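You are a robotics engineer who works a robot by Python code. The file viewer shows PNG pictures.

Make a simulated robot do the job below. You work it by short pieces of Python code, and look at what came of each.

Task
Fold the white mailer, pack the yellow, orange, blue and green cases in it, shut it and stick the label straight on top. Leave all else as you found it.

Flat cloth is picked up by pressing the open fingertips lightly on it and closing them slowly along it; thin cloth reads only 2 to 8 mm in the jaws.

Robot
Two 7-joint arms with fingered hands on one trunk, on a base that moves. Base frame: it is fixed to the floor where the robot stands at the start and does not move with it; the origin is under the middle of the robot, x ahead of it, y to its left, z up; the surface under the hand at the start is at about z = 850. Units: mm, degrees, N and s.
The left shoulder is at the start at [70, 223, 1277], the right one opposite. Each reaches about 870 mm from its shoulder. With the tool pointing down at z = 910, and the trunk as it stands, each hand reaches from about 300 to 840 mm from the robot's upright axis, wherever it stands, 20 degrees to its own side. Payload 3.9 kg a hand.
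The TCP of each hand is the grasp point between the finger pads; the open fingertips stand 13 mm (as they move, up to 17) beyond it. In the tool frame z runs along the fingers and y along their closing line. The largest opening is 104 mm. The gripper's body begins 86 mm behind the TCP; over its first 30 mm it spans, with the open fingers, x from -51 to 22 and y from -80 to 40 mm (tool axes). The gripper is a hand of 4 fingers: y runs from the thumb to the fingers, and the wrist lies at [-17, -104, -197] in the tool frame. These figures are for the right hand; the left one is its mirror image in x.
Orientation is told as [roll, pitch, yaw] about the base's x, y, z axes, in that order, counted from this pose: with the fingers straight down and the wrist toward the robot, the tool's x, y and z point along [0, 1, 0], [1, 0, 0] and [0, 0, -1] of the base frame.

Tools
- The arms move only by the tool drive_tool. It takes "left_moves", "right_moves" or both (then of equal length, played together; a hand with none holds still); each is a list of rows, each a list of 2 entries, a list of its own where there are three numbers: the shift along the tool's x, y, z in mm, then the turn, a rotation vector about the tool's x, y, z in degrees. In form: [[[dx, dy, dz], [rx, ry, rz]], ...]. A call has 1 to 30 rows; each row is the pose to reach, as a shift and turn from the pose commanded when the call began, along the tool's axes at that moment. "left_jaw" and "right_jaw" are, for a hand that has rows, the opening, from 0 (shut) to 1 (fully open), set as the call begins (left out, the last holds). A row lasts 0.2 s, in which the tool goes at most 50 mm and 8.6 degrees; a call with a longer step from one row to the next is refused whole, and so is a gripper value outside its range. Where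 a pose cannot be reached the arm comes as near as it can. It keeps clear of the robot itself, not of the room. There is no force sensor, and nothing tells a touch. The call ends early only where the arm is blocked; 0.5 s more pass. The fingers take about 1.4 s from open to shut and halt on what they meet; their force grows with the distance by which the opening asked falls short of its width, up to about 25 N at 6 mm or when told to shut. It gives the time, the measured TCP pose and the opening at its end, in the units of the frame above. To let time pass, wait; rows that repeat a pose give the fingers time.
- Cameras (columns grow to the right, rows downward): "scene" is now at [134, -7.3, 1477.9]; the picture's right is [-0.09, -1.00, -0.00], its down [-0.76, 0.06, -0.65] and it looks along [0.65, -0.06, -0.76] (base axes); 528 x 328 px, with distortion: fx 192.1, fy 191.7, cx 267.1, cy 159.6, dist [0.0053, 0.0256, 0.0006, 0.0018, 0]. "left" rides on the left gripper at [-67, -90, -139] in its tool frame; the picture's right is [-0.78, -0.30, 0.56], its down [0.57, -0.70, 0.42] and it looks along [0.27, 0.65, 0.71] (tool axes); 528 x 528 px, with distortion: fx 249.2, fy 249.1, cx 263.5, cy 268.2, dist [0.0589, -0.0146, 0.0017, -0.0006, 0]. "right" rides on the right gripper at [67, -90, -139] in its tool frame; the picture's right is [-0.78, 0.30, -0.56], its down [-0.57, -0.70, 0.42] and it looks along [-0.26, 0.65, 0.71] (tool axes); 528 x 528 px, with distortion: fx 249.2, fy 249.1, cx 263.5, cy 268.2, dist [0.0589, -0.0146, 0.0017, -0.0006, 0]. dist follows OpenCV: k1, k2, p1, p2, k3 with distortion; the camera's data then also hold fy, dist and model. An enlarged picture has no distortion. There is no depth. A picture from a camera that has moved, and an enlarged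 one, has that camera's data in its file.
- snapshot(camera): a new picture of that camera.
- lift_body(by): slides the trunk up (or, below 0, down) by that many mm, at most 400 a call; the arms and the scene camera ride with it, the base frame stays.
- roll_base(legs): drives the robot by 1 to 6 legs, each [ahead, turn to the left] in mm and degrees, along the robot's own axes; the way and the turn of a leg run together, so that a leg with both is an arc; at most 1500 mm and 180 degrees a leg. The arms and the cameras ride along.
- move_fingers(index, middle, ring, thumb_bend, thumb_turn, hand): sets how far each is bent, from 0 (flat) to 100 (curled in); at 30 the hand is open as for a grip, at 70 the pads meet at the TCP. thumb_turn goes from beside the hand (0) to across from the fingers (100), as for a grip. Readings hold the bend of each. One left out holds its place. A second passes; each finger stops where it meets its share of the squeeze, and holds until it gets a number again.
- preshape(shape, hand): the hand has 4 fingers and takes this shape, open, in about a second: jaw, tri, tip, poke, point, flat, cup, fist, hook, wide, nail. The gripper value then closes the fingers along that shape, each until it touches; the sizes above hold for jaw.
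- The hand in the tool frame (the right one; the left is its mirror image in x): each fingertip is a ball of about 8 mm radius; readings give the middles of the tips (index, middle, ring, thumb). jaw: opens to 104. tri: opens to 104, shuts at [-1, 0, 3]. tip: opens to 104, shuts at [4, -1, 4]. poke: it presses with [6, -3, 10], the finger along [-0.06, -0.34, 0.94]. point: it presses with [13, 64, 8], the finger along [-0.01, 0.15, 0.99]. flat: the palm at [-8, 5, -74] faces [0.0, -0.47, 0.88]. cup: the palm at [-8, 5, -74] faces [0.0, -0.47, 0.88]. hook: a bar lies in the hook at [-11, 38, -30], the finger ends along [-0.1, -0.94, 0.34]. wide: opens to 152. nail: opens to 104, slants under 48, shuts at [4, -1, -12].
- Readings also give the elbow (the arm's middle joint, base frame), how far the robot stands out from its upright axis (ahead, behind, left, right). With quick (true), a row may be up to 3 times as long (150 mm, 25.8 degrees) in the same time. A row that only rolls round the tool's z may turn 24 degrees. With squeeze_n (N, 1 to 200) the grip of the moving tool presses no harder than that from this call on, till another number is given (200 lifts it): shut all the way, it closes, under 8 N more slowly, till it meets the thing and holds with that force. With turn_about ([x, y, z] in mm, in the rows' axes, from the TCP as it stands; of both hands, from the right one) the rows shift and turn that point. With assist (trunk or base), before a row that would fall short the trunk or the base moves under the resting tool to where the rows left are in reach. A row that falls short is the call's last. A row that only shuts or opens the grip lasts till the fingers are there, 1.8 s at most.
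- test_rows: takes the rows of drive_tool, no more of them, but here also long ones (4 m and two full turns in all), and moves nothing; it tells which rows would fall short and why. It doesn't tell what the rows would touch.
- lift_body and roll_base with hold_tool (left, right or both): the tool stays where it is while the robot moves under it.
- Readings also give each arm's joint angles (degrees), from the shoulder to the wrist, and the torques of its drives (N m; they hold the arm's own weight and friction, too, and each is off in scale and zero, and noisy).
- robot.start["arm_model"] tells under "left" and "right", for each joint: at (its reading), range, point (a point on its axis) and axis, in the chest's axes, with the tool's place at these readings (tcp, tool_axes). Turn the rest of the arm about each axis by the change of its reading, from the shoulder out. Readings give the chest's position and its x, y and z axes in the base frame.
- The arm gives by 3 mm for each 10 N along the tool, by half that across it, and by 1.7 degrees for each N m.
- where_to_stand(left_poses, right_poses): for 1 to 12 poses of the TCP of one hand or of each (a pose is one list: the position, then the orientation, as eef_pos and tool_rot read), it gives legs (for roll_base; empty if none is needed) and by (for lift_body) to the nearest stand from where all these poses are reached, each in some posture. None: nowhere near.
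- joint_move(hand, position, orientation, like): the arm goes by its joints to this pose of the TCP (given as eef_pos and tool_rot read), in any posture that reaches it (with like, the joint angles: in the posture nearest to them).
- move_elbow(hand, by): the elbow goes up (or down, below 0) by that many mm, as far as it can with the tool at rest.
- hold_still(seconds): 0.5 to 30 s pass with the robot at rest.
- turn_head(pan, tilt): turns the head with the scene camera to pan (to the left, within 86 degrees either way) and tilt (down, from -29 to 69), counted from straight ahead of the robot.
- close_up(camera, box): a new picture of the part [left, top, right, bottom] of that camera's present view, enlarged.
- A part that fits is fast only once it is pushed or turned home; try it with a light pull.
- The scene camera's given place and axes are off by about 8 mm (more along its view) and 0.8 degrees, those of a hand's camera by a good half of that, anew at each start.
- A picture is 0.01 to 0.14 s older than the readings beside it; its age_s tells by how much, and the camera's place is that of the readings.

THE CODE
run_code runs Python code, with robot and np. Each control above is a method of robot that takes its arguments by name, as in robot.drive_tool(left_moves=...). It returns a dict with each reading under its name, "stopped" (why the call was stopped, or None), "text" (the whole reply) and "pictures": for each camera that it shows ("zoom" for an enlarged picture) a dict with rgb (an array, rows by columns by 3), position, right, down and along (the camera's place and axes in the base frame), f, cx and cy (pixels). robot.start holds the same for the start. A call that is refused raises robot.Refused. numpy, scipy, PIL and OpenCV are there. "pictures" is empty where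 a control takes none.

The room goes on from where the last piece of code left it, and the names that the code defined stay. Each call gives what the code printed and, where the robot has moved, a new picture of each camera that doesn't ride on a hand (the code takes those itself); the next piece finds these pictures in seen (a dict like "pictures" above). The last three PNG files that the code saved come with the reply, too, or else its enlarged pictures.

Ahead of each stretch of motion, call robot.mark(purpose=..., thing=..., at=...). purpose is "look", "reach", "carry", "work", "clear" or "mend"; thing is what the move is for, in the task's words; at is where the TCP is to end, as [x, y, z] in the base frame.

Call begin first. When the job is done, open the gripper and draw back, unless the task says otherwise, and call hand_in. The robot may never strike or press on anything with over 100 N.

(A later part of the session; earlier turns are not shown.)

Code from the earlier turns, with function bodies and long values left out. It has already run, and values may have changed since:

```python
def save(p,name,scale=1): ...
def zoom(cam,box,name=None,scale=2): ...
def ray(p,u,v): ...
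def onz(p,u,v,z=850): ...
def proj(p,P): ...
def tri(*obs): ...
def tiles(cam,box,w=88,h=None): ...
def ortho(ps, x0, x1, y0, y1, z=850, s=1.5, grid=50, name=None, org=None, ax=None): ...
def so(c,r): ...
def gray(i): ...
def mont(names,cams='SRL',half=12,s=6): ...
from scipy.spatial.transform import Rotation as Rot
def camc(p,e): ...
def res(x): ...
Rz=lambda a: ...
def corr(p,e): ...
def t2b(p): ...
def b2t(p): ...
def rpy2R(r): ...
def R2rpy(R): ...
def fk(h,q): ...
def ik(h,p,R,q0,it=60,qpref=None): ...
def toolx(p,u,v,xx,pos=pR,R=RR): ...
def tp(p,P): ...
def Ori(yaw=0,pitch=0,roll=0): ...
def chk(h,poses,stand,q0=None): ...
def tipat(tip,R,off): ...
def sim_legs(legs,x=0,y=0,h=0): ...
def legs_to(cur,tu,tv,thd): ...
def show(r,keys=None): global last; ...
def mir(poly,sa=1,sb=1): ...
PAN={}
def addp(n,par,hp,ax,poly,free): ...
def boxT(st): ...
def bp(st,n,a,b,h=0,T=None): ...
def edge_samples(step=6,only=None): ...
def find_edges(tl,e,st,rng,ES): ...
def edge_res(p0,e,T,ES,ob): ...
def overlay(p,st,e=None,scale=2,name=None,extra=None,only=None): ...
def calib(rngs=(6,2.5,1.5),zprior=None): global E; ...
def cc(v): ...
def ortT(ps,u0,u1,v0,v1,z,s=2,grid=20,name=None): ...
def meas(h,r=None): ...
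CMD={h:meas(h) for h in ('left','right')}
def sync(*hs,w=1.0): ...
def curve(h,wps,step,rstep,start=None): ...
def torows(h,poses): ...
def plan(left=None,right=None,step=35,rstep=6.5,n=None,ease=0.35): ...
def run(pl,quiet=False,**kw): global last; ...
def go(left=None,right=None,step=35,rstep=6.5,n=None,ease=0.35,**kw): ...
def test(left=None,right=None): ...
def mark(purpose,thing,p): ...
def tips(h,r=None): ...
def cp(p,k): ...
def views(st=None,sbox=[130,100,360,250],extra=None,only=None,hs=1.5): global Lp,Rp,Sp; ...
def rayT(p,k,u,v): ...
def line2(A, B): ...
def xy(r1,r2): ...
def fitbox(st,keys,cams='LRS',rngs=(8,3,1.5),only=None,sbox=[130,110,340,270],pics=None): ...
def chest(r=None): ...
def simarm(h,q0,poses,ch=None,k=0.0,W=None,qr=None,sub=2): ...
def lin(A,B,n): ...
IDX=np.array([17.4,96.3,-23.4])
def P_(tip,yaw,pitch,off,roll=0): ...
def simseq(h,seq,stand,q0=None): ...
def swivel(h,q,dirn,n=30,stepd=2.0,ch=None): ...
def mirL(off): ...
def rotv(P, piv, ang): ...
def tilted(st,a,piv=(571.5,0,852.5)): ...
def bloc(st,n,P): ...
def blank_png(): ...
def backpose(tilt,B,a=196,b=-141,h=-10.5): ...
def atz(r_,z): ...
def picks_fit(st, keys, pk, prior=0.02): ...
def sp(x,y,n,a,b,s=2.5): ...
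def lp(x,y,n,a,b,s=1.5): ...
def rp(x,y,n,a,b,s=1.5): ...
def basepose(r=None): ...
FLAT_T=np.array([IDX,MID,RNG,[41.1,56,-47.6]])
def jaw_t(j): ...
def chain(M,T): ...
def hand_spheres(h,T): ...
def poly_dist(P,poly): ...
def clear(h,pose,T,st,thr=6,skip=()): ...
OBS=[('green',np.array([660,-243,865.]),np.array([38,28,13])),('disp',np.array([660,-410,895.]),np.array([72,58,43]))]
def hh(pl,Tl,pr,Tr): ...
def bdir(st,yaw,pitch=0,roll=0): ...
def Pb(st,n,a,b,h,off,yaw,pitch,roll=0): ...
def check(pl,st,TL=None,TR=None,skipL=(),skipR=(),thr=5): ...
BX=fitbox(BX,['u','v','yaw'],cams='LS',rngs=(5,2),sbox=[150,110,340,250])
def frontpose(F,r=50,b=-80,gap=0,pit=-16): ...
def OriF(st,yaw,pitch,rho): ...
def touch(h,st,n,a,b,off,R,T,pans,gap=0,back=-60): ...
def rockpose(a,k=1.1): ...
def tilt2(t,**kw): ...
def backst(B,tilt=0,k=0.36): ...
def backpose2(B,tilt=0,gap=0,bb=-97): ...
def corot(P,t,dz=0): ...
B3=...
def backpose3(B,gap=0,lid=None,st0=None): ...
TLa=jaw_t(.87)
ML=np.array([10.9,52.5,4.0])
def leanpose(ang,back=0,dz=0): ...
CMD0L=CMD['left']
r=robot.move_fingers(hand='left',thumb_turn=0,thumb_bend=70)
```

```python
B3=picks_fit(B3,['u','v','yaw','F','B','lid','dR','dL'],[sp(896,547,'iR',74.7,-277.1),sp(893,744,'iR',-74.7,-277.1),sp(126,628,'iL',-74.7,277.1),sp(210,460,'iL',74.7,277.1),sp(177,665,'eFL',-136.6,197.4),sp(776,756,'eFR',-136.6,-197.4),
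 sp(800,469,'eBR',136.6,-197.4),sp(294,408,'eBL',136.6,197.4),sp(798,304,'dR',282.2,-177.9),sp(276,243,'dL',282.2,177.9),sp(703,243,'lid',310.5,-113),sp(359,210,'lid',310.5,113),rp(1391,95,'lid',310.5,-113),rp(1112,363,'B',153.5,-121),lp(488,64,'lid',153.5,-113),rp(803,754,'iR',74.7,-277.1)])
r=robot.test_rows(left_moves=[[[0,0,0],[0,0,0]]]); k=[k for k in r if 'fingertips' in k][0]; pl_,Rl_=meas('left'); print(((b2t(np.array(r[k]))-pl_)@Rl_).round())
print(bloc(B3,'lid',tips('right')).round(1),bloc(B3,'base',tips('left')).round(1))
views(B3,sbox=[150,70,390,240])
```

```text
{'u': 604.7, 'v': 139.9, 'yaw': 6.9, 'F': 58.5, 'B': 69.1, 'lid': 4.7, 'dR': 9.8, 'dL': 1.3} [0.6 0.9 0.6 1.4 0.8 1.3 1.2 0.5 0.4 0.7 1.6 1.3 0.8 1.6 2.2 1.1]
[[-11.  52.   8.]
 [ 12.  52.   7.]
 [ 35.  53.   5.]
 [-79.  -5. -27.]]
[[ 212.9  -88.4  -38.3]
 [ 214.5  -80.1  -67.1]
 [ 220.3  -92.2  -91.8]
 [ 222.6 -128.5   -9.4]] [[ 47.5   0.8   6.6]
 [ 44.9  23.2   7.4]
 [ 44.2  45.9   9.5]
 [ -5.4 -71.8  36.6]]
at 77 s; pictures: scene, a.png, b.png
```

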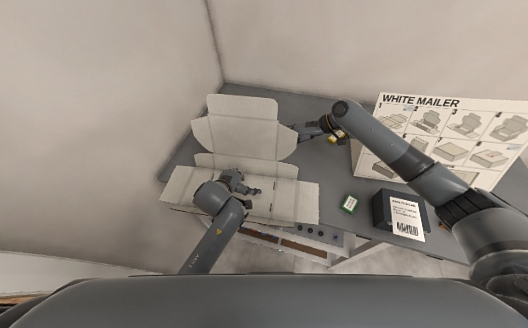

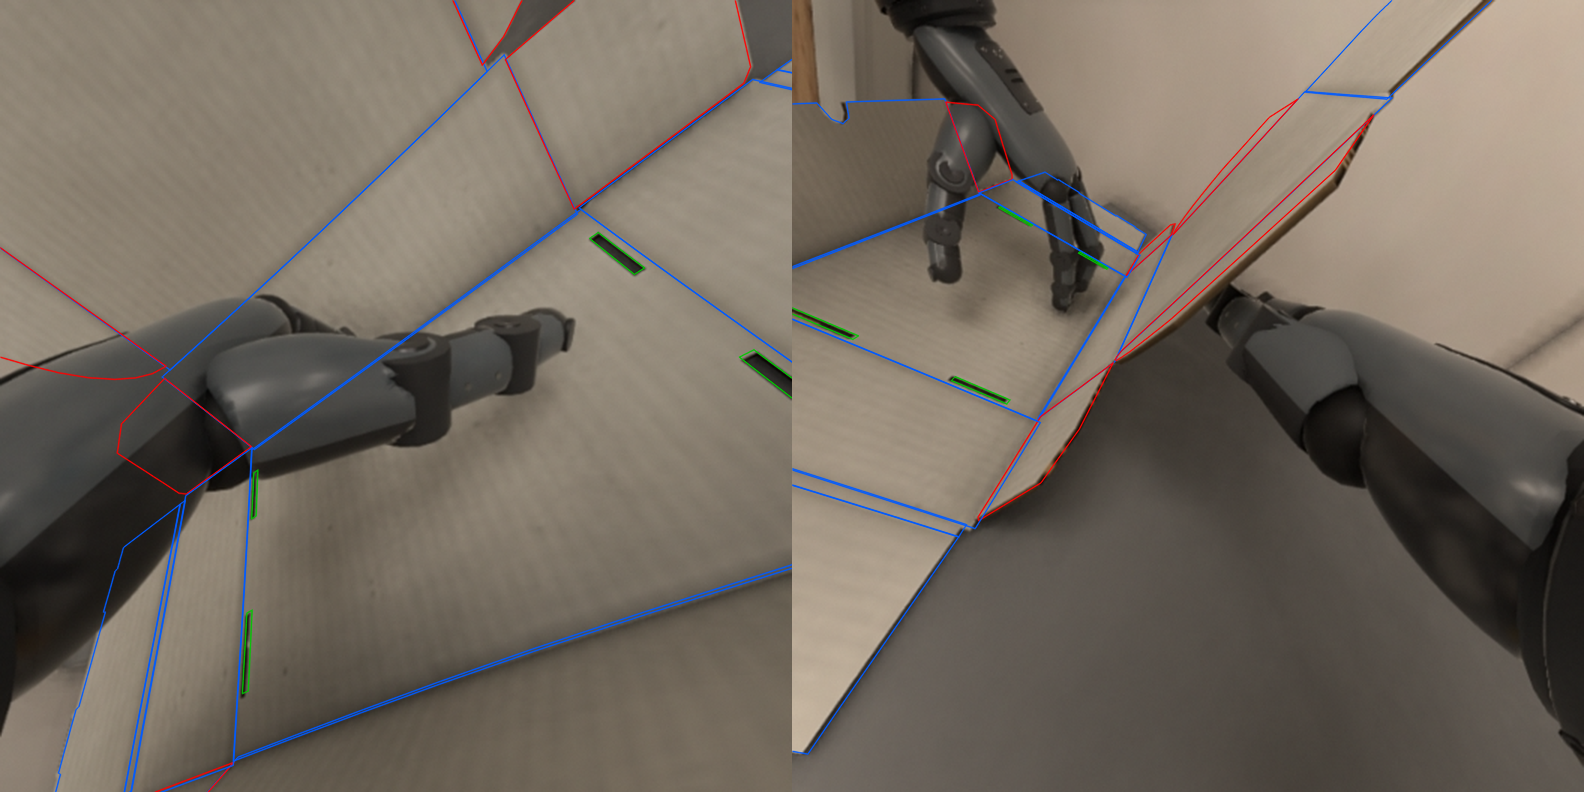

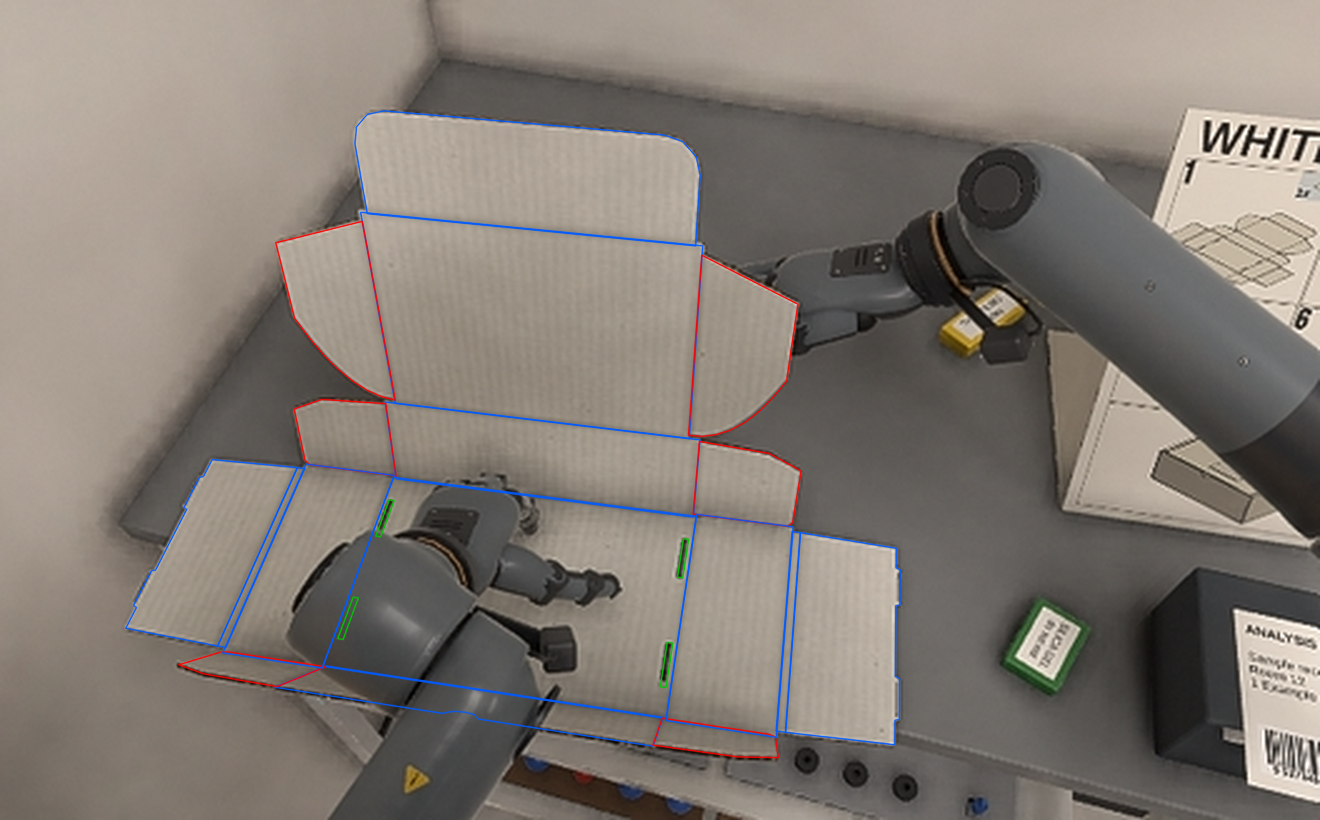

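```python
BX.update(u=B3['u'],v=B3['v'],yaw=B3['yaw'],F=B3['F'])
BX0=dict(BX); prr=[];pll=[]; L0p=CMD['left']
sch=[(60,0),(50,0),(40,0),(33,6),(30,17),(30,30),(30,43),(30,53),(30,57)]
for B,d in sch:
    BX.update(u=BX0['u']+d); st=dict(BX,B=B,lid=3,dR=6)
    R=OriF(st,np.interp(B,[30,70],[72,82]),-12,np.interp(B,[30,70],[0,9]))
    ps,w=touch('right',st,'lid',210,-95,IDX,R,FLAT_T,('lid','dR','B','eBR'),0); prr.append(ps); print(B,d,w,clear('right',ps,FLAT_T,st,5))
    pll.append((L0p[0]+[d,0,0.3],L0p[1]))
test(right=prr)
```

```text
60 0 dR:th1 {'dR': 'th1:-0'}
50 0 dR:th2 {'dR': 'th2:-0'}
40 0 dR:th2 {'dR': 'th2:-0'}
33 6 dR:th2 {'dR': 'th2:0'}
30 17 dR:th2 {'dR': 'th2:0'}
30 30 dR:th2 {'dR': 'th2:0', 'sheet': 'wrist:12'}
30 43 dR:th2 {'dR': 'th2:0', 'sheet': 'wrist:6'}
30 53 dR:th2 {'dR': 'th2:0', 'sheet': 'wrist:2'}
30 57 dR:th2 {'dR': 'th2:0', 'sheet': 'wrist:1'}
every row is in reach
right fingertips at the last pose, as now bent (base frame): [[876.0, -201.0, 876.0], [905.0, -205.0, 874.0], [925.0, -226.0, 876.0], [835.0, -227.0, 890.0]]
at 77 s; pictures: scene
```

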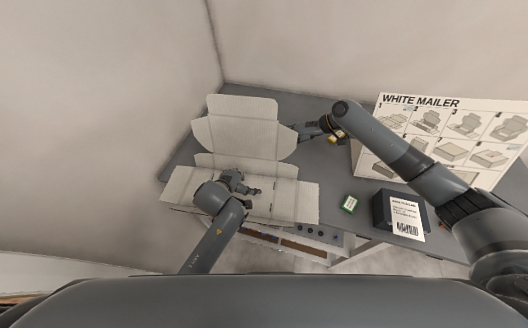

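```python
prr=[];pll=[]
sch=[(60,0),(50,0),(41,0),(35,6),(32,17),(31,30),(31,43),(31,53),(31,57)]
for B,d in sch:
    BX.update(u=BX0['u']+d,v=BX0['v']+d*0.15); st=dict(BX,B=B,lid=3,dR=6)
    R=OriF(st,np.interp(B,[30,70],[72,82])-d*0.13,-12,np.interp(B,[30,70],[0,9]))
    ps,w=touch('right',st,'lid',212,-93,IDX,R,FLAT_T,('lid','dR','B','eBR'),0); prr.append(ps)
    pll.append((L0p[0]+[d,d*0.15,0.3],L0p[1]))
print(clear('right',ps,FLAT_T,st,5))
mark('mend','white mailer',pll[-1][0])
r=run({'left':pll,'right':prr}); print(r['left_fingertips'])
views(st,sbox=[150,70,390,240])
```

```text
{'dR': 'th2:-0'}
t=80.5 stopped=None
 left: p=[655.3 157.9 863.9] rpy=[ 0.  -2.4 11.3] w=89.9 fingers bend=[35.0, 36.0, 35.0, 75.0, 0.0] q=[ -8  12 -33 114 -13 -67  31] el=[203. 193. 999.]
 right: p=[889.6  -7.6 828.3] rpy=[  0.3 -12.2  71.5] w=0.0 flat bend=[0.0, 0.0, 0.0, 70.0, 1.0] q=[ 35  30 -38  68  77 -42 -44] el=[ 569. -324. 1092.]
 base=[222.7 -80.5] hd=15.8 chest z=1286.0
 dev left [0.5 2.1 2.9] [ 0.2 -0.9  0. ]
 dev right [-0.4 -0.1 -0.2] [ 0.2  0.  -0.1]
[[-11.7, 52.1, 4.2], [11.1, 51.8, 5.5], [34.5, 53.1, 0.9], [-86.3, 18.0, -59.8]]
at 81 s; pictures: scene, a.png, b.png
```

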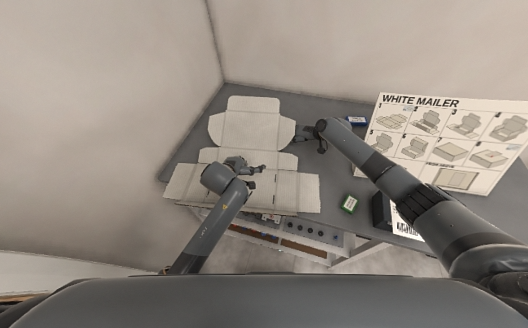

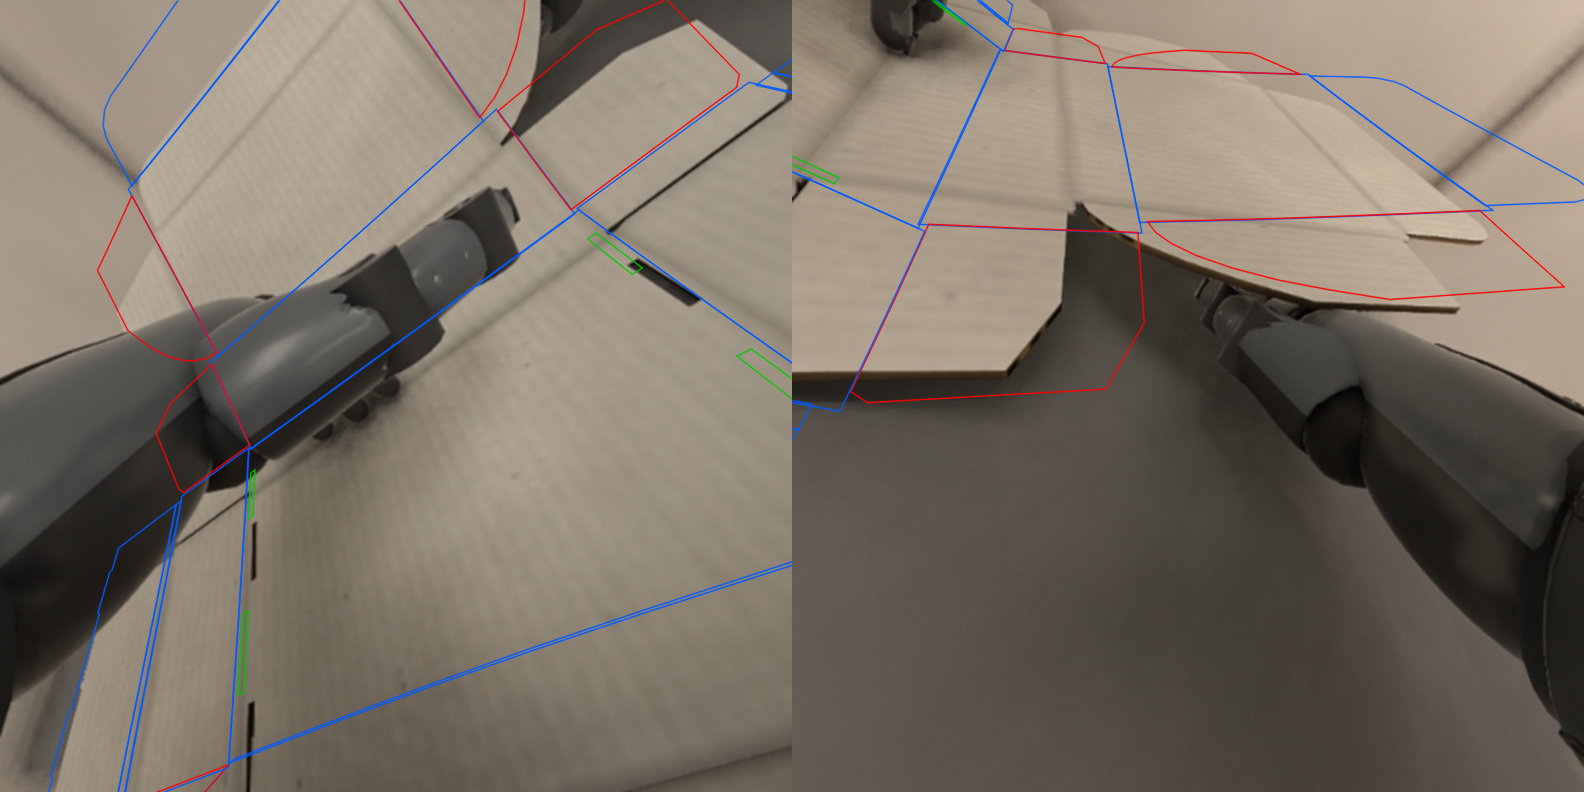

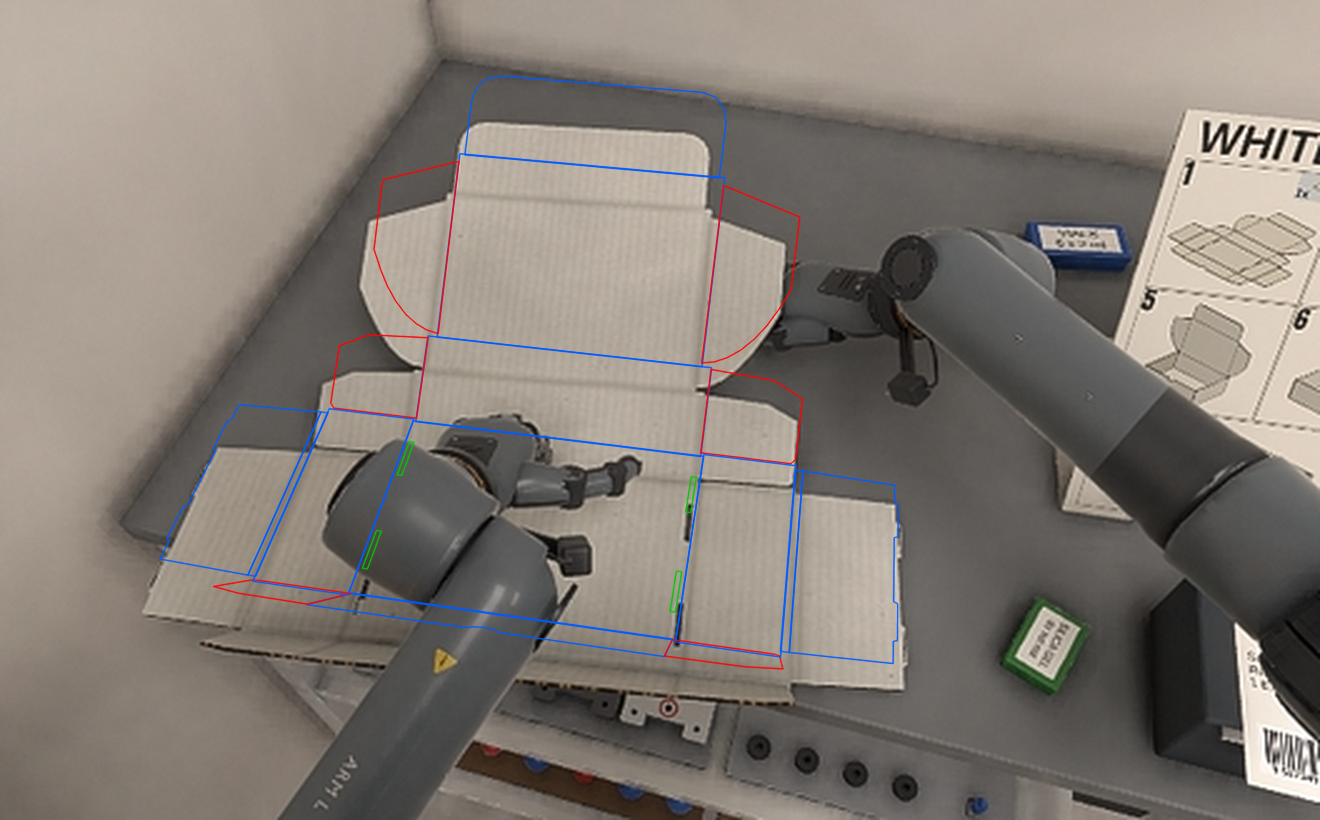

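```python
B3=picks_fit(st,['u','v','yaw','F','B','lid','dR'],[sp(896,505,'iR',74.7,-277.1),sp(903,689,'iR',-74.7,-277.1),sp(144,615,'iL',-74.7,277.1),sp(218,447,'iL',74.7,277.1),sp(201,645,'eFL',-136.6,197.4),sp(793,703,'eFR',-136.6,-197.4),
 sp(797,421,'eBR',136.6,-197.4),sp(323,384,'eBL',136.6,197.4),sp(785,245,'dR',282.2,-177.9),sp(370,221,'dL',282.2,177.9),sp(712,210,'lid',310.5,-113),sp(447,193,'lid',310.5,113),rp(1459,309,'dR',282.2,-177.9),rp(1062,302,'eBR',148.8,-172.5),lp(698,19,'eBR',136.6,-197.4)])
print(bloc(B3,'lid',tips('right')).round(1),bloc(B3,'base',tips('left')).round(1),clear('right',meas('right'),FLAT_T,B3,20))
```

```text
{'u': 630.0, 'v': 139.8, 'yaw': 9.7, 'F': 58.5, 'B': 24.9, 'lid': 1.4, 'dR': 4.5} [0.7 1.1 1.3 0.6 0.7 1.5 0.6 0.1 0.7 0.7 1.5 0.7 0.8 1.4 1.4]
[[ 244.7 -102.2  -60.5]
 [ 270.4 -105.9  -75.7]
 [ 288.1 -126.9  -81.5]
 [ 213.5 -128.   -29.8]] [[ 79.4   3.3   7.2]
 [ 78.5  25.8   5.9]
 [ 79.   48.9  10.5]
 [ 45.3 -71.3  68.9]] {'dR': 'th1:-5', 'table': 'mid3:8', 'sheet': 'wrist:24'}
at 81 s; pictures: none, as the robot has not moved
```

```python
BX.update(u=B3['u'],v=B3['v'],yaw=B3['yaw'],F=B3['F'])
CMD['left']=(CMD['left'][0]+[0,1,0],CMD['left'][1])
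TLa=mirL(np.array(last['left_fingertips']))
hA=Pb(BX,'base',-18,-2,4.0,ML,0,-23); hUp=Pb(BX,'base',-12,0,22,ML,0,-21); h1=Pb(BX,'base',62,22,24,ML,1,-6)
hB=(hA[0]+Rz(BX['yaw'])@[30,0,0],hA[1])
p1=plan(left=[h1,hUp,hA],step=24,rstep=5,ease=0.3)['left']; p2=[(hA[0]+(hB[0]-hA[0])*f,hA[1]) for f in (0,.2,.55,.85,1)]
check({'left':p1},B3,TL=TLa,skipL=('base',),skipR=('dR',))
mark('mend','white mailer',hB[0])
r=run({'left':p1+p2}); print(r['left_fingertips'],r['stands out'])
B4=dict(B3,u=B3['u']+29,v=B3['v']+5)
views(B4,sbox=[150,70,390,240])
```

```text
4 L {'F': 'th1:3'} R {} th3-wr6:214
5 L {'F': 'th1:-14', 'table': 'mid3:-4'} R {} th3-wr6:222
left q [-39.  10. -36. 114. -56. -24.  53.] el [  56.  124. 1050.] max v 191 err 0
t=83.2 stopped=None
 left: p=[594.4 119.4 843.7] rpy=[  0.2 -23.5   9.8] w=87.1 fingers bend=[35.0, 35.0, 35.0, 77.0, 0.0] q=[-32  12 -36 112 -53 -28  54] el=[  84.  143. 1031.]
 right: p=[890.1  -7.7 828.5] rpy=[  0.3 -12.2  71.5] w=0.0 flat bend=[0.0, 0.0, 0.0, 70.0, 1.0] q=[ 35  30 -38  68  77 -42 -44] el=[ 571. -327. 1090.]
 base=[222.7 -80.5] hd=15.8 chest z=1286.5
 dev left [-0.2 -1.3  1.9] [ 0.3 -0.5  0.2]
[[-11.9, 53.2, 4.3], [11.2, 53.3, 4.0], [34.5, 53.1, 0.9], [-85.8, 18.4, -59.1]] [755.0, 235.0, 321.0, 411.0]
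at 83 s; pictures: scene, a.png, b.png
```

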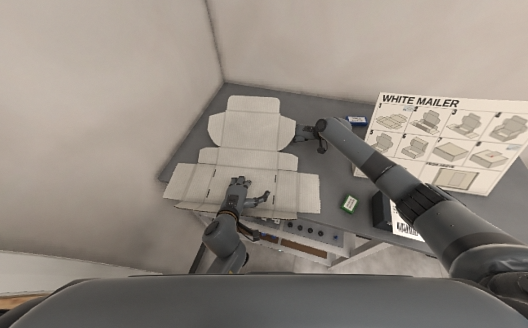

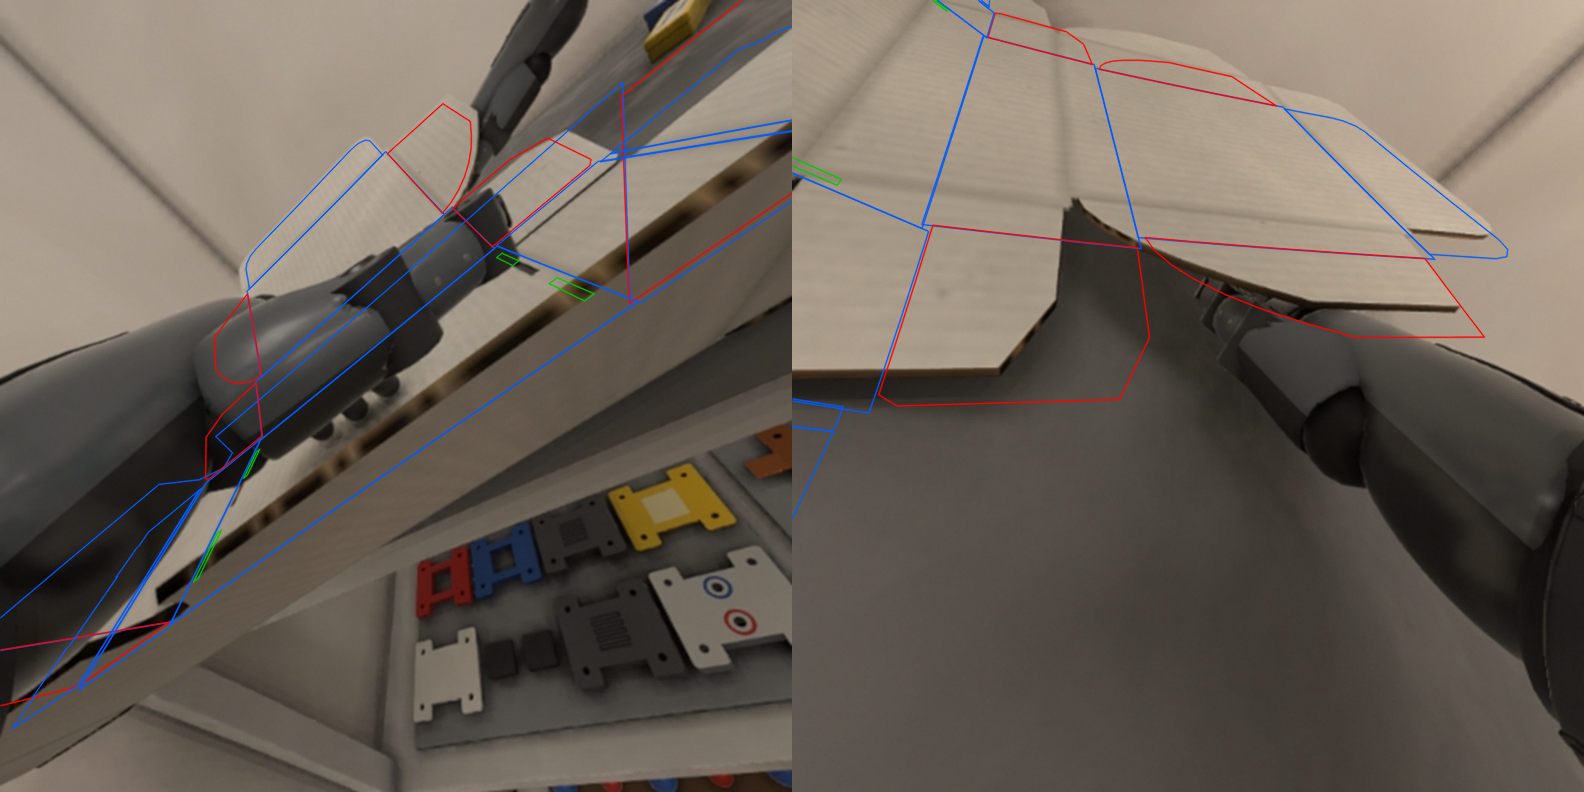

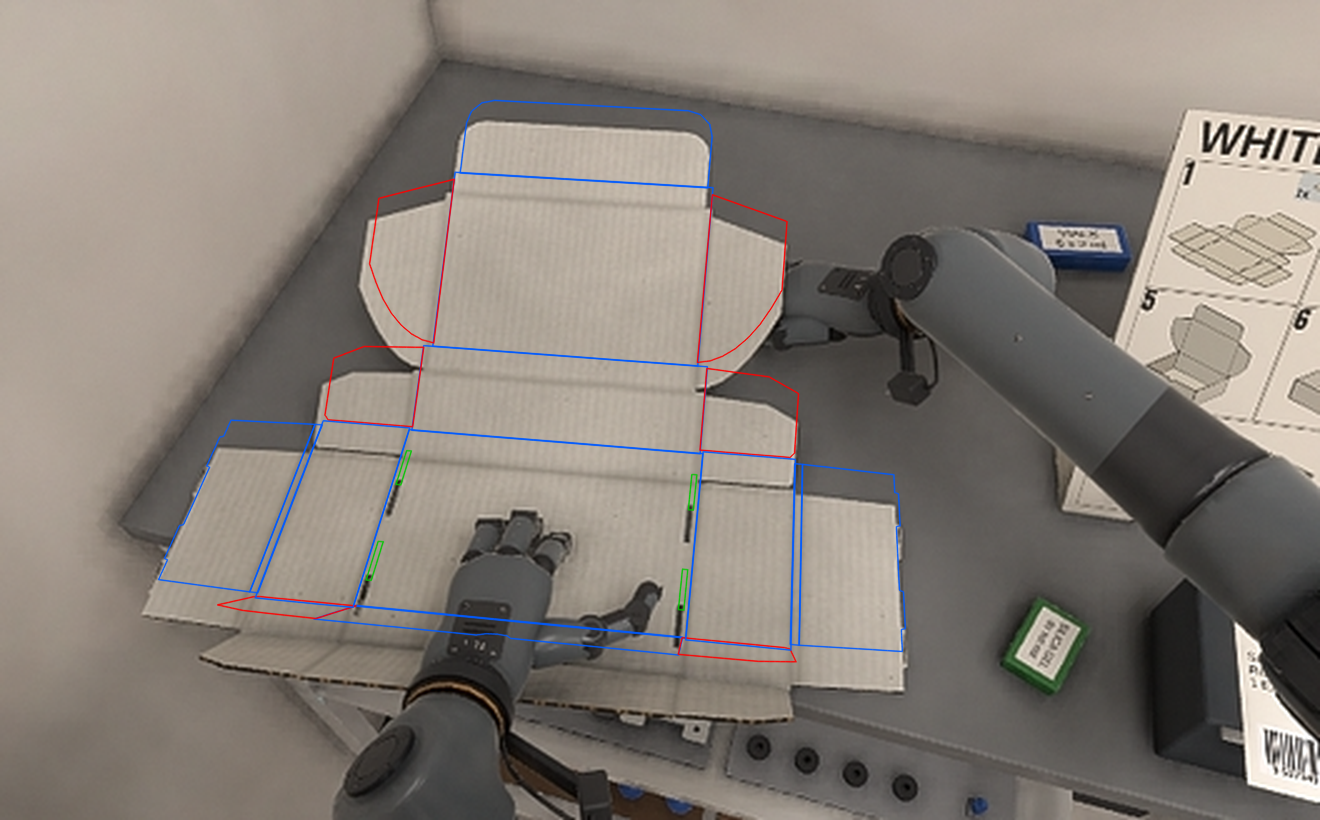

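```python
B3=picks_fit(B3,['u','v','yaw','F','B'],[sp(896,505,'iR',74.7,-277.1),sp(903,691,'iR',-74.7,-277.1),sp(143,615,'iL',-74.7,277.1),sp(218,447,'iL',74.7,277.1),sp(201,657,'eFL',-136.6,197.4),sp(791,718,'eFR',-136.6,-197.4),sp(797,421,'eBR',136.6,-197.4),sp(712,210,'lid',310.5,-113),sp(447,193,'lid',310.5,113)])
BX.update(u=B3['u'],v=B3['v'],yaw=B3['yaw'],F=44); print(bloc(BX,'base',tips('left')).round(1))
hC=Pb(BX,'base',-10,-5,2.0,ML,0,-21)
def lidang(B): return min(5,137-B)
def backpose4(B,gap=0):
    st=dict(BX,B=B,lid=lidang(B)*min(1,B/50),dR=np.interp(B,[25,40,76,95,110],[5,12,12,9,2]))
    R=OriF(st,np.interp(B,[25,76,100,120,175],[64,82,92,95,86]),np.interp(B,[76,120,175],[-12,-5,0]),np.interp(B,[40,76,95,118,135,175],[0,9,32,54,58,50]))
    a=np.interp(B,[25,76,100,120,135,175],[218,203,196,190,186,182])
    return touch('right',st,'B',a,np.interp(B,[25,76,115],[-96,-93,-66]),IDX,R,FLAT_T,('lid','dR','B','eBR'),gap)+(st,)
for B in (28,40,55,70,85,100,112,124,135,145,155,168):
    ps,w,st=backpose4(B); print(B,w,clear('right',ps,FLAT_T,st,5),bloc(st,'B',ps[0]+FLAT_T@ps[1].T)[[0,2]].round().tolist(),clear('left',hC,TLa,st,4,('base','F')) if B>120 else '',hh(hC,TLa,ps,FLAT_T))
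test(right=[backpose4(B)[0] for B in (28,55,85,112,135,168)])
```

```text
{'u': 630.3, 'v': 139.8, 'yaw': 9.6, 'F': 49.3, 'B': 25.1} [0.7 0.6 1.  0.3 0.6 1.6 0.7 1.3 0.3]
[[ 11.5 -25.5   6.3]
 [ 11.4  -2.7   6.6]
 [  9.9  20.3   9.4]
 [-44.5 -98.9  49.7]]
28 dR:th2 {'dR': 'th2:0', 'table': 'mid3:5'} [[217.0, -96.0, -58.0], [262.0, -118.0, -81.0]]  th3-cam:202
40 dR:th2 {'dR': 'th2:0'} [[214.0, -95.0, -57.0], [254.0, -114.0, -91.0]]  idx2-th3:207
55 dR:th1 {'dR': 'th1:0'} [[209.0, -94.0, -56.0], [237.0, -109.0, -101.0]]  idx2-th3:202
70 dR:th1 {'dR': 'th1:0'} [[205.0, -93.0, -46.0], [217.0, -104.0, -99.0]]  idx2-th3:190
85 dR:th2 {'dR': 'th2:0'} [[200.0, -87.0, -30.0], [187.0, -95.0, -84.0]]  idx2-idx3:158
100 dR:th3 {'lid': 'th3:0', 'dR': 'th3:0'} [[196.0, -76.0, -14.0], [157.0, -85.0, -53.0]]  idx1-idx3:117
112 lid:idx3 {'lid': 'idx3:0'} [[192.0, -68.0, -6.0], [142.0, -80.0, -28.0]]  idx1-idx3:86
124 lid:mid3 {'B': 'mid3:1', 'lid': 'mid3:0'} [[189.0, -66.0, -10.0], [136.0, -81.0, -14.0]] {'table': 'mid3:-6'} idx2-mid3:65
135 B:rng3 {'B': 'rng3:0', 'lid': 'mid3:1'} [[186.0, -66.0, -19.0], [134.0, -83.0, -10.0]] {'table': 'mid3:-6'} idx2-mid3:54
145 B:rng3 {'B': 'rng3:0', 'lid': 'mid3:4'} [[185.0, -66.0, -26.0], [135.0, -84.0, -10.0]] {'table': 'mid3:-6'} idx2-mid3:46
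155 B:rng3 {'B': 'rng3:0'} [[184.0, -66.0, -33.0], [137.0, -85.0, -10.0]] {'lid': 'mid1:2', 'table': 'mid3:-6'} th2-idx3:35
168 B:rng3 {'B': 'rng3:0', 'lid': 'mid3:5'} [[183.0, -66.0, -41.0], [141.0, -87.0, -10.0]] {'lid': 'mid2:-11', 'table': 'mid3:-6'} th2-idx3:21
every row is in reach
right fingertips at the last pose, as now bent (base frame): [[622.0, -120.0, 914.0], [640.0, -124.0, 891.0], [653.0, -146.0, 876.0], [602.0, -149.0, 952.0]]
at 83 s; pictures: scene
```

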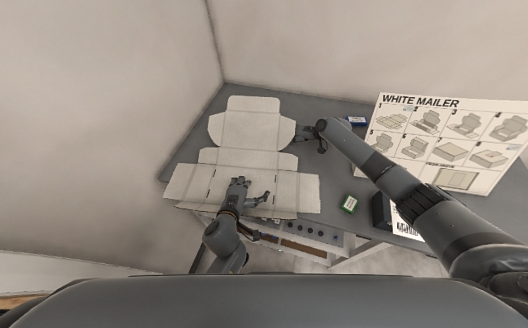

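```python
c=CMD['left']; pll=[(c[0]+[0,0,7],c[1]),((c[0]+hC[0])/2+[0,0,11],c[1]),(hC[0]+[0,0,11],hC[1]),(hC[0]+[0,0,5],hC[1]),hC,hC]
prr=lin(CMD['right'],backpose4(27,gap=1)[0],6)
Bs=(33,42,52,62,72,81,89,96,103,110,117,122,125)
prr+=[backpose4(B)[0] for B in Bs]; pll+=[hC]*len(Bs)
Q=[CMD['right']]+prr; print(max(np.degrees(Rot.from_matrix(Q[i+1][1]@Q[i][1].T).magnitude()) for i in range(len(prr))))
mark('work','white mailer',prr[-1][0])
r=run({'left':pll,'right':prr}); print(r['left_fingertips'],r['right_fingertips'])
views(backpose4(125)[2],sbox=[150,90,390,260])
```

```text
9.335047269278872
Traceback (most recent call last):
  File "code70", line 8, in <module>
    r=run({'left':pll,'right':prr}); print(r['left_fingertips'],r['right_fingertips'])
  File "code16", line 42, in run
    r=robot.drive_tool(**a,**(kw if i==0 else {}))
Refused: row 13 steps farther than a row can; nothing moved
at 83 s; pictures: scene
```

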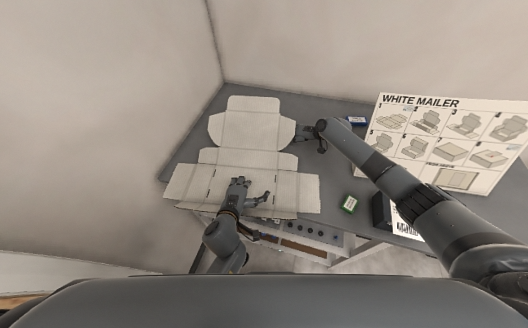

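```python
print(BX)
print(CMD)
views(BX)
```

```text
{'u': np.float64(630.3474409603598), 'v': np.float64(139.83239967008177), 'z': np.float64(854.5892214097111), 'yaw': np.float64(9.602228724950866), 'scale': np.float64(1.0132851488030334), 'F': 44}
{'left': (array([594.58656034, 120.66260065, 841.81099717]), array([[-0.16785129,  0.90744503,  0.38518756],
       [ 0.98581233,  0.15450792,  0.06558472],
       [ 0.        ,  0.39073113, -0.92050485]])), 'right': (array([890.02467527,  -7.5734551 , 828.53813129]), array([[-0.94946273,  0.30774603,  0.06174878],
       [ 0.3138571 ,  0.92847539,  0.19856274],
       [ 0.00377467,  0.20790821, -0.97814106]]))}
at 83 s; pictures: a.png, b.png
```

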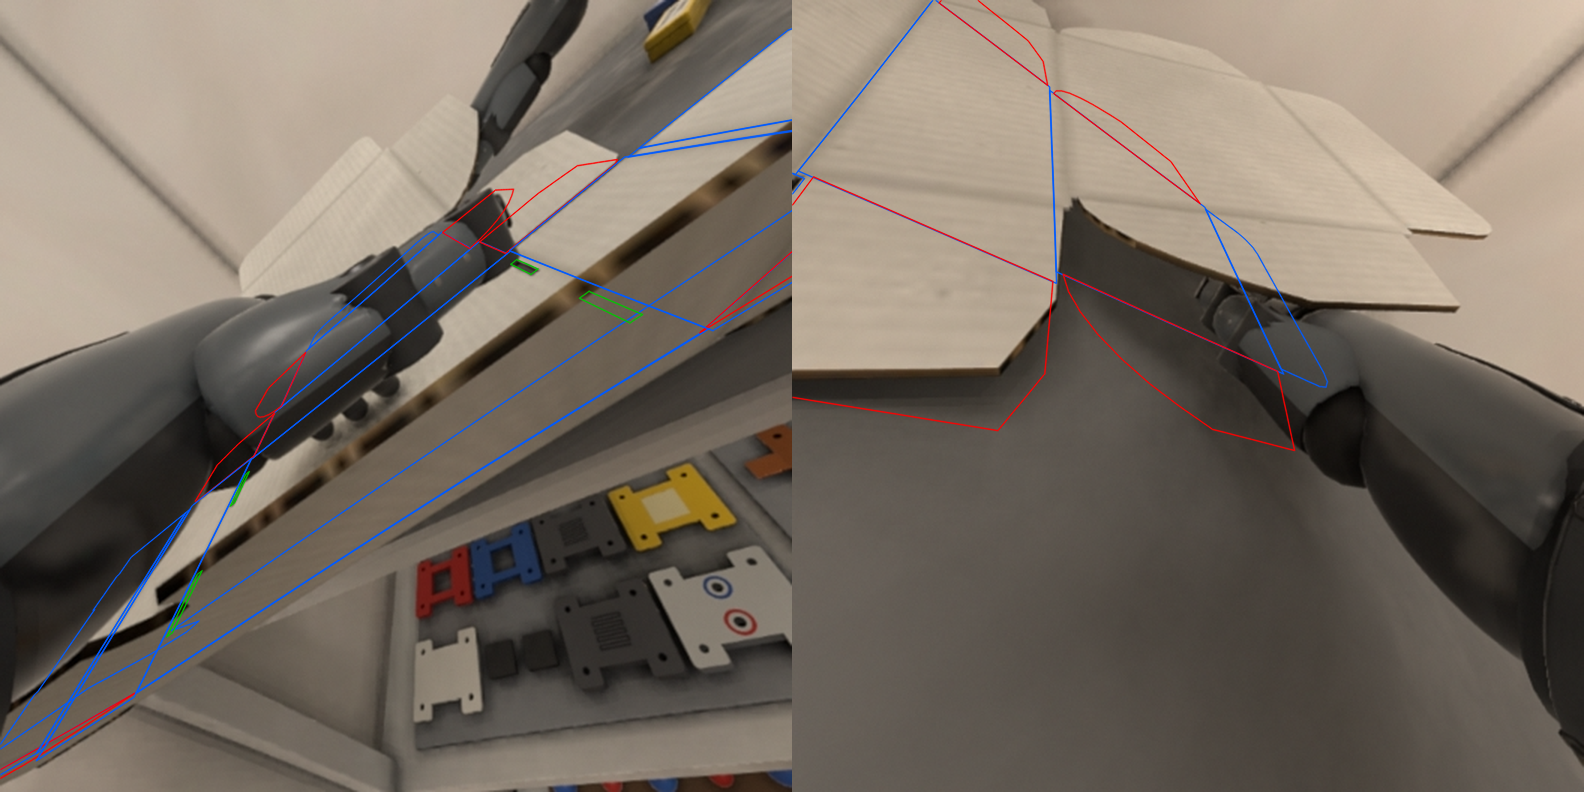

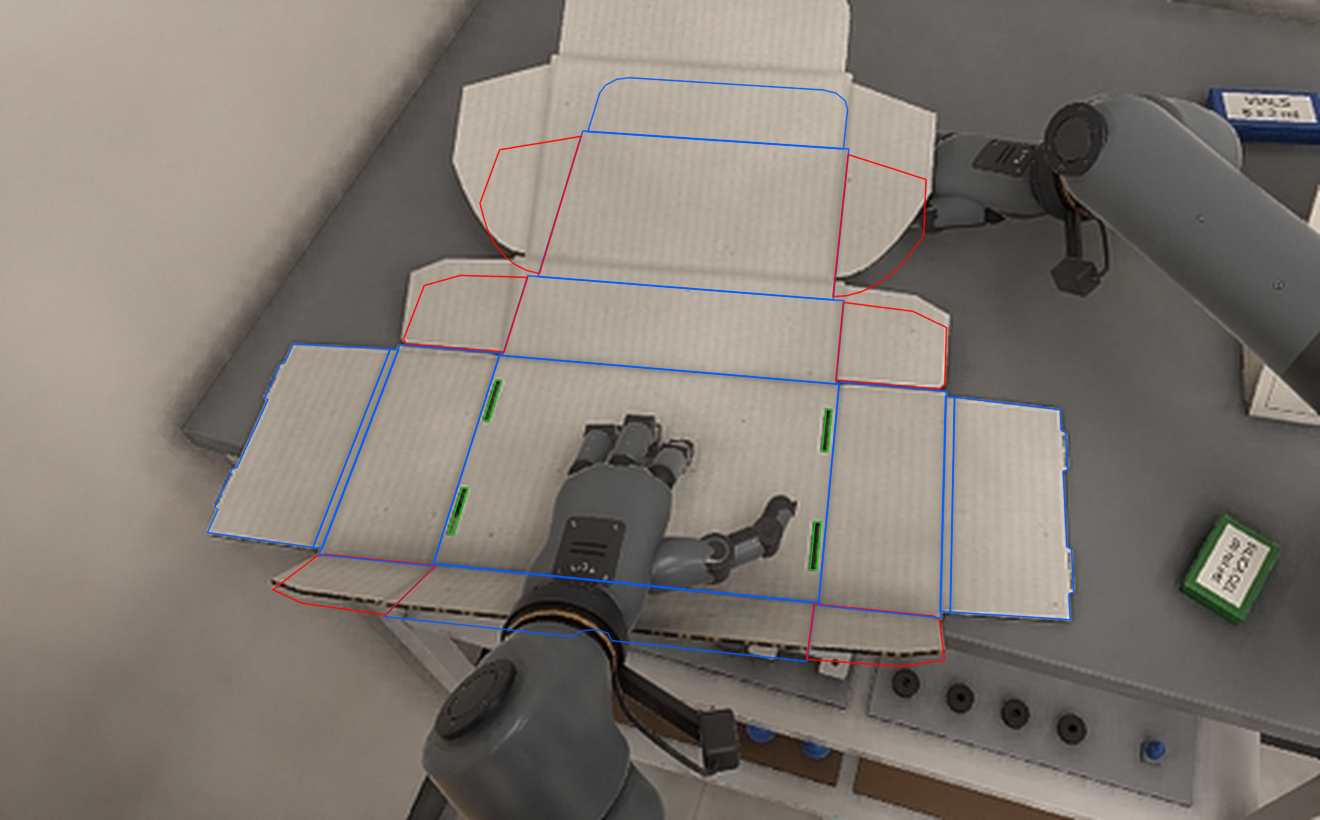

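```python
print(OBS)
print({k:(v['par'],v.get('hp'),v.get('ax'),np.round(v['poly']).astype(int).tolist()) for k,v in PAN.items() if k[-1]!='L'})
```

```text
[('green', array([ 660., -243.,  865.]), array([38, 28, 13])), ('disp', array([ 660., -410.,  895.]), array([72, 58, 43]))]
{'base': (None, array([ 0. ,  0. , -0.8]), array([0., 0., 1.]), [[-80, -123, 0], [80, -123, 0], [80, 123, 0], [-80, 123, 0]]), 'F': ('base', array([-80.5,   0. ,  -0.8]), array([0., 1., 0.]), [[-80, 121, 0], [-154, 121, 0], [-154, 12, 0], [-146, 7, 0], [-144, 0, 0], [-146, -7, 0], [-154, -12, 0], [-154, -121, 0], [-80, -121, 0]]), 'B': ('base', array([80. ,  0. , -0.8]), array([ 0., -1.,  0.]), [[80, 121, 0], [154, 121, 0], [154, -121, 0], [80, -121, 0]]), 'lid': ('B', array([153.5,   0. ,  -0.8]), array([ 0., -1.,  0.]), [[154, 113, 0], [310, 113, 0], [310, -113, 0], [154, -113, 0]]), 'tuck': ('lid', array([310. ,   0. ,  -0.8]), array([ 0., -1.,  0.]), [[310, 108, 0], [357, 108, 0], [368, 106, 0], [376, 97, 0], [380, 86, 0], [380, -86, 0], [376, -97, 0], [368, -106, 0], [357, -108, 0], [310, -108, 0]]), 'eFR': ('F', array([   0. , -120.7,   -0.8]), array([-1.,  0.,  0.]), [[-83, -121, 0], [-83, -194, 0], [-87, -197, 0], [-137, -197, 0], [-149, -172, 0], [-152, -121, 0]]), 'eBR': ('B', array([   0. , -120.7,   -0.8]), array([-1.,  0.,  0.]), [[83, -121, 0], [83, -194, 0], [87, -197, 0], [137, -197, 0], [149, -172, 0], [152, -121, 0]]), 'oR': ('base', array([   0. , -123.3,   -0.8]), array([-1.,  0.,  0.]), [[-82, -123, 0], [-82, -198, 0], [82, -198, 0], [82, -123, 0]]), 'sR': ('oR', array([   0. , -198. ,   -0.8]), array([-1.,  0.,  0.]), [[-78, -198, 0], [-78, -204, 0], [78, -204, 0], [78, -198, 0]]), 'iR': ('sR', array([   0. , -204.3,   -0.8]), array([-1.,  0.,  0.]), [[-78, -204, 0], [-75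, -277, 0], [-58, -277, 0], [-57, -280, 0], [-28, -280, 0], [-27, -277, 0], [27, -277, 0], [28, -280, 0], [57, -280, 0], [58, -277, 0], [75, -277, 0], [78, -204, 0]]), 'dR': ('lid', array([   0. , -112.5,   -0.8]), array([-1.,  0.,  0.]), [[156, -112, 0], [158, -123, 0], [163, -133, 0], [170, -143, 0], [180, -153, 0], [192, -162, 0], [206, -170, 0], [222, -178, 0], [282, -178, 0], [304, -113, 0]])}
at 83 s; pictures: none, as the robot has not moved
```

```python
Bs=[33,40,47,54,61,68,75,81,86,91,96,101,106,111,116,122,128]
prr=lin(CMD['right'],backpose4(27,gap=1)[0],6)+[backpose4(B)[0] for B in Bs]
pl={'left':pll[:6]+[hC]*len(Bs),'right':prr}
prev=CMD['right']
for (p,R),B in zip(prr,[0]*6+Bs):
    print(B,p.round(),R2rpy(R).round(),round(np.linalg.norm(p-prev[0]),1),round(np.degrees(Rot.from_matrix(R@prev[1].T).magnitude()),1), backpose4(B)[1] if B else '', clear('right',(p,R),FLAT_T,None,10), hh(hC,TLa,(p,R),FLAT_T)); prev=(p,R)
for B in [135,145,155,165,172]:
    p,c,s=backpose4(B); print(B,p[0].round(),R2rpy(p[1]).round(),c,hh(hC,TLa,p,FLAT_T),clear('left',hC,TLa,s,10,('base','F')))
```

```text
0 [886.  -8. 827.] [  0. -12.  72.] 3.9 0.4  {'table': 'mid3:7'} th3-wr6:212
0 [883.  -8. 826.] [  0. -12.  73.] 3.9 0.4  {'table': 'mid3:6'} th3-wr6:210
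0 [879.  -8. 825.] [  0. -12.  73.] 3.9 0.4  {'table': 'mid3:5'} th3-cam:208
0 [875.  -8. 824.] [  0. -12.  73.] 3.9 0.4  {'table': 'mid3:3'} th3-cam:205
0 [871.  -8. 823.] [  0. -12.  74.] 3.9 0.4  {'table': 'mid3:2'} th3-cam:203
0 [868.  -8. 822.] [  0. -12.  74.] 3.9 0.4  {'table': 'mid3:1'} th3-cam:201
33 [867.  -9. 837.] [  0. -12.  76.] 15.2 2.1 dR:th2 {} idx2-th2:207
40 [865.  -9. 854.] [  0. -12.  79.] 16.9 2.5 dR:th2 {} idx2-th3:207
47 [859. -10. 869.] [  2. -12.  81.] 15.8 2.6 dR:th2 {} idx2-th3:205
54 [850. -11. 883.] [  3. -12.  82.] 17.0 2.6 dR:th1 {} idx2-th3:202
61 [839. -13. 897.] [  5. -12.  84.] 18.0 2.6 dR:th1 {} idx2-th3:198
68 [824. -15. 909.] [  7. -12.  85.] 19.5 2.6 dR:th1 {} idx2-th3:192
75 [805. -17. 919.] [  9. -12.  87.] 21.1 2.6 dR:th1 {} idx2-idx3:181
81 [784. -18. 926.] [ 15. -10.  87.] 23.0 6.1 dR:th1 {} idx2-idx3:168
86 [763. -18. 931.] [20. -9. 86.] 20.8 5.8 dR:th2 {} idx2-idx3:155
91 [743. -18. 935.] [26. -7. 85.] 20.8 5.8 dR:th2 {} idx2-idx3:142
96 [723. -18. 937.] [31. -5. 85.] 19.8 5.6 dR:th3 {} idx2-idx3:128
101 [705. -19. 938.] [35. -3. 85.] 17.8 4.6 lid:th3 {} idx1-idx3:114
106 [686. -18. 937.] [39. -1. 84.] 19.1 4.6 lid:th3 {} idx1-idx3:99
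111 [672. -17. 936.] [43.  2. 83.] 14.5 4.6 lid:idx3 {} idx1-idx3:88
116 [659. -16. 936.] [47.  4. 82.] 12.4 4.6 lid:idx3 {} idx2-mid3:77
122 [650. -18. 933.] [49.  6. 82.] 10.2 2.9 lid:mid3 {} idx2-mid3:68
128 [641. -19. 930.] [50.  7. 80.] 9.3 2.1 lid:mid3 {} idx2-mid3:61
135 [632. -19. 928.] [51.  8. 78.] B:rng3 idx2-mid3:54 {'table': 'mid3:-6'}
145 [622. -20. 921.] [49.  8. 77.] B:rng3 idx2-mid3:46 {'table': 'mid3:-6'}
155 [612. -22. 913.] [47.  8. 76.] B:rng3 th2-idx3:35 {'lid': 'mid1:2', 'table': 'mid3:-6'}
165 [602. -23. 903.] [45.  8. 75.] B:rng3 th2-idx3:24 {'B': 'mid2:9', 'lid': 'mid1:-10', 'table': 'mid3:-6'}
172 [596. -24. 896.] [44.  8. 75.] B:rng3 th2-idx3:17 {'B': 'mid3:8', 'lid': 'idx2:-11', 'table': 'mid3:-6'}
at 83 s; pictures: none, as the robot has not moved
```

```python
mark('work','white mailer (back wall)',prr[-1][0])
r=run(pl)
st=dict(BX,B=115,lid=5,F=50)
views(st,sbox=[130,70,380,260])
```

```text
t=88.3 stopped=None
 left: p=[574.5 114.4 843.5] rpy=[ -0.1 -21.7   9.4] w=87.0 fingers bend=[35.0, 34.0, 35.0, 77.0, 0.0] q=[-35  14 -38 115 -52 -30  53] el=[  70.  150. 1041.]
 right: p=[641.6 -18.4 930.2] rpy=[50.1  6.3 80.2] w=0.0 flat bend=[0.0, 0.0, 0.0, 70.0, 0.0] q=[ 28  43 -39  99 104 -76  -8] el=[ 553. -394. 1108.]
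 base=[222.8 -80.5] hd=15.8 chest z=1285.4
 dev left [1.2 0.4 2. ] [ 0.  -0.7 -0.2]
 dev right [ 0.7  0.2 -0.3] [ 0.4 -0.1  0.1]
at 88 s; pictures: scene, a.png, b.png
```

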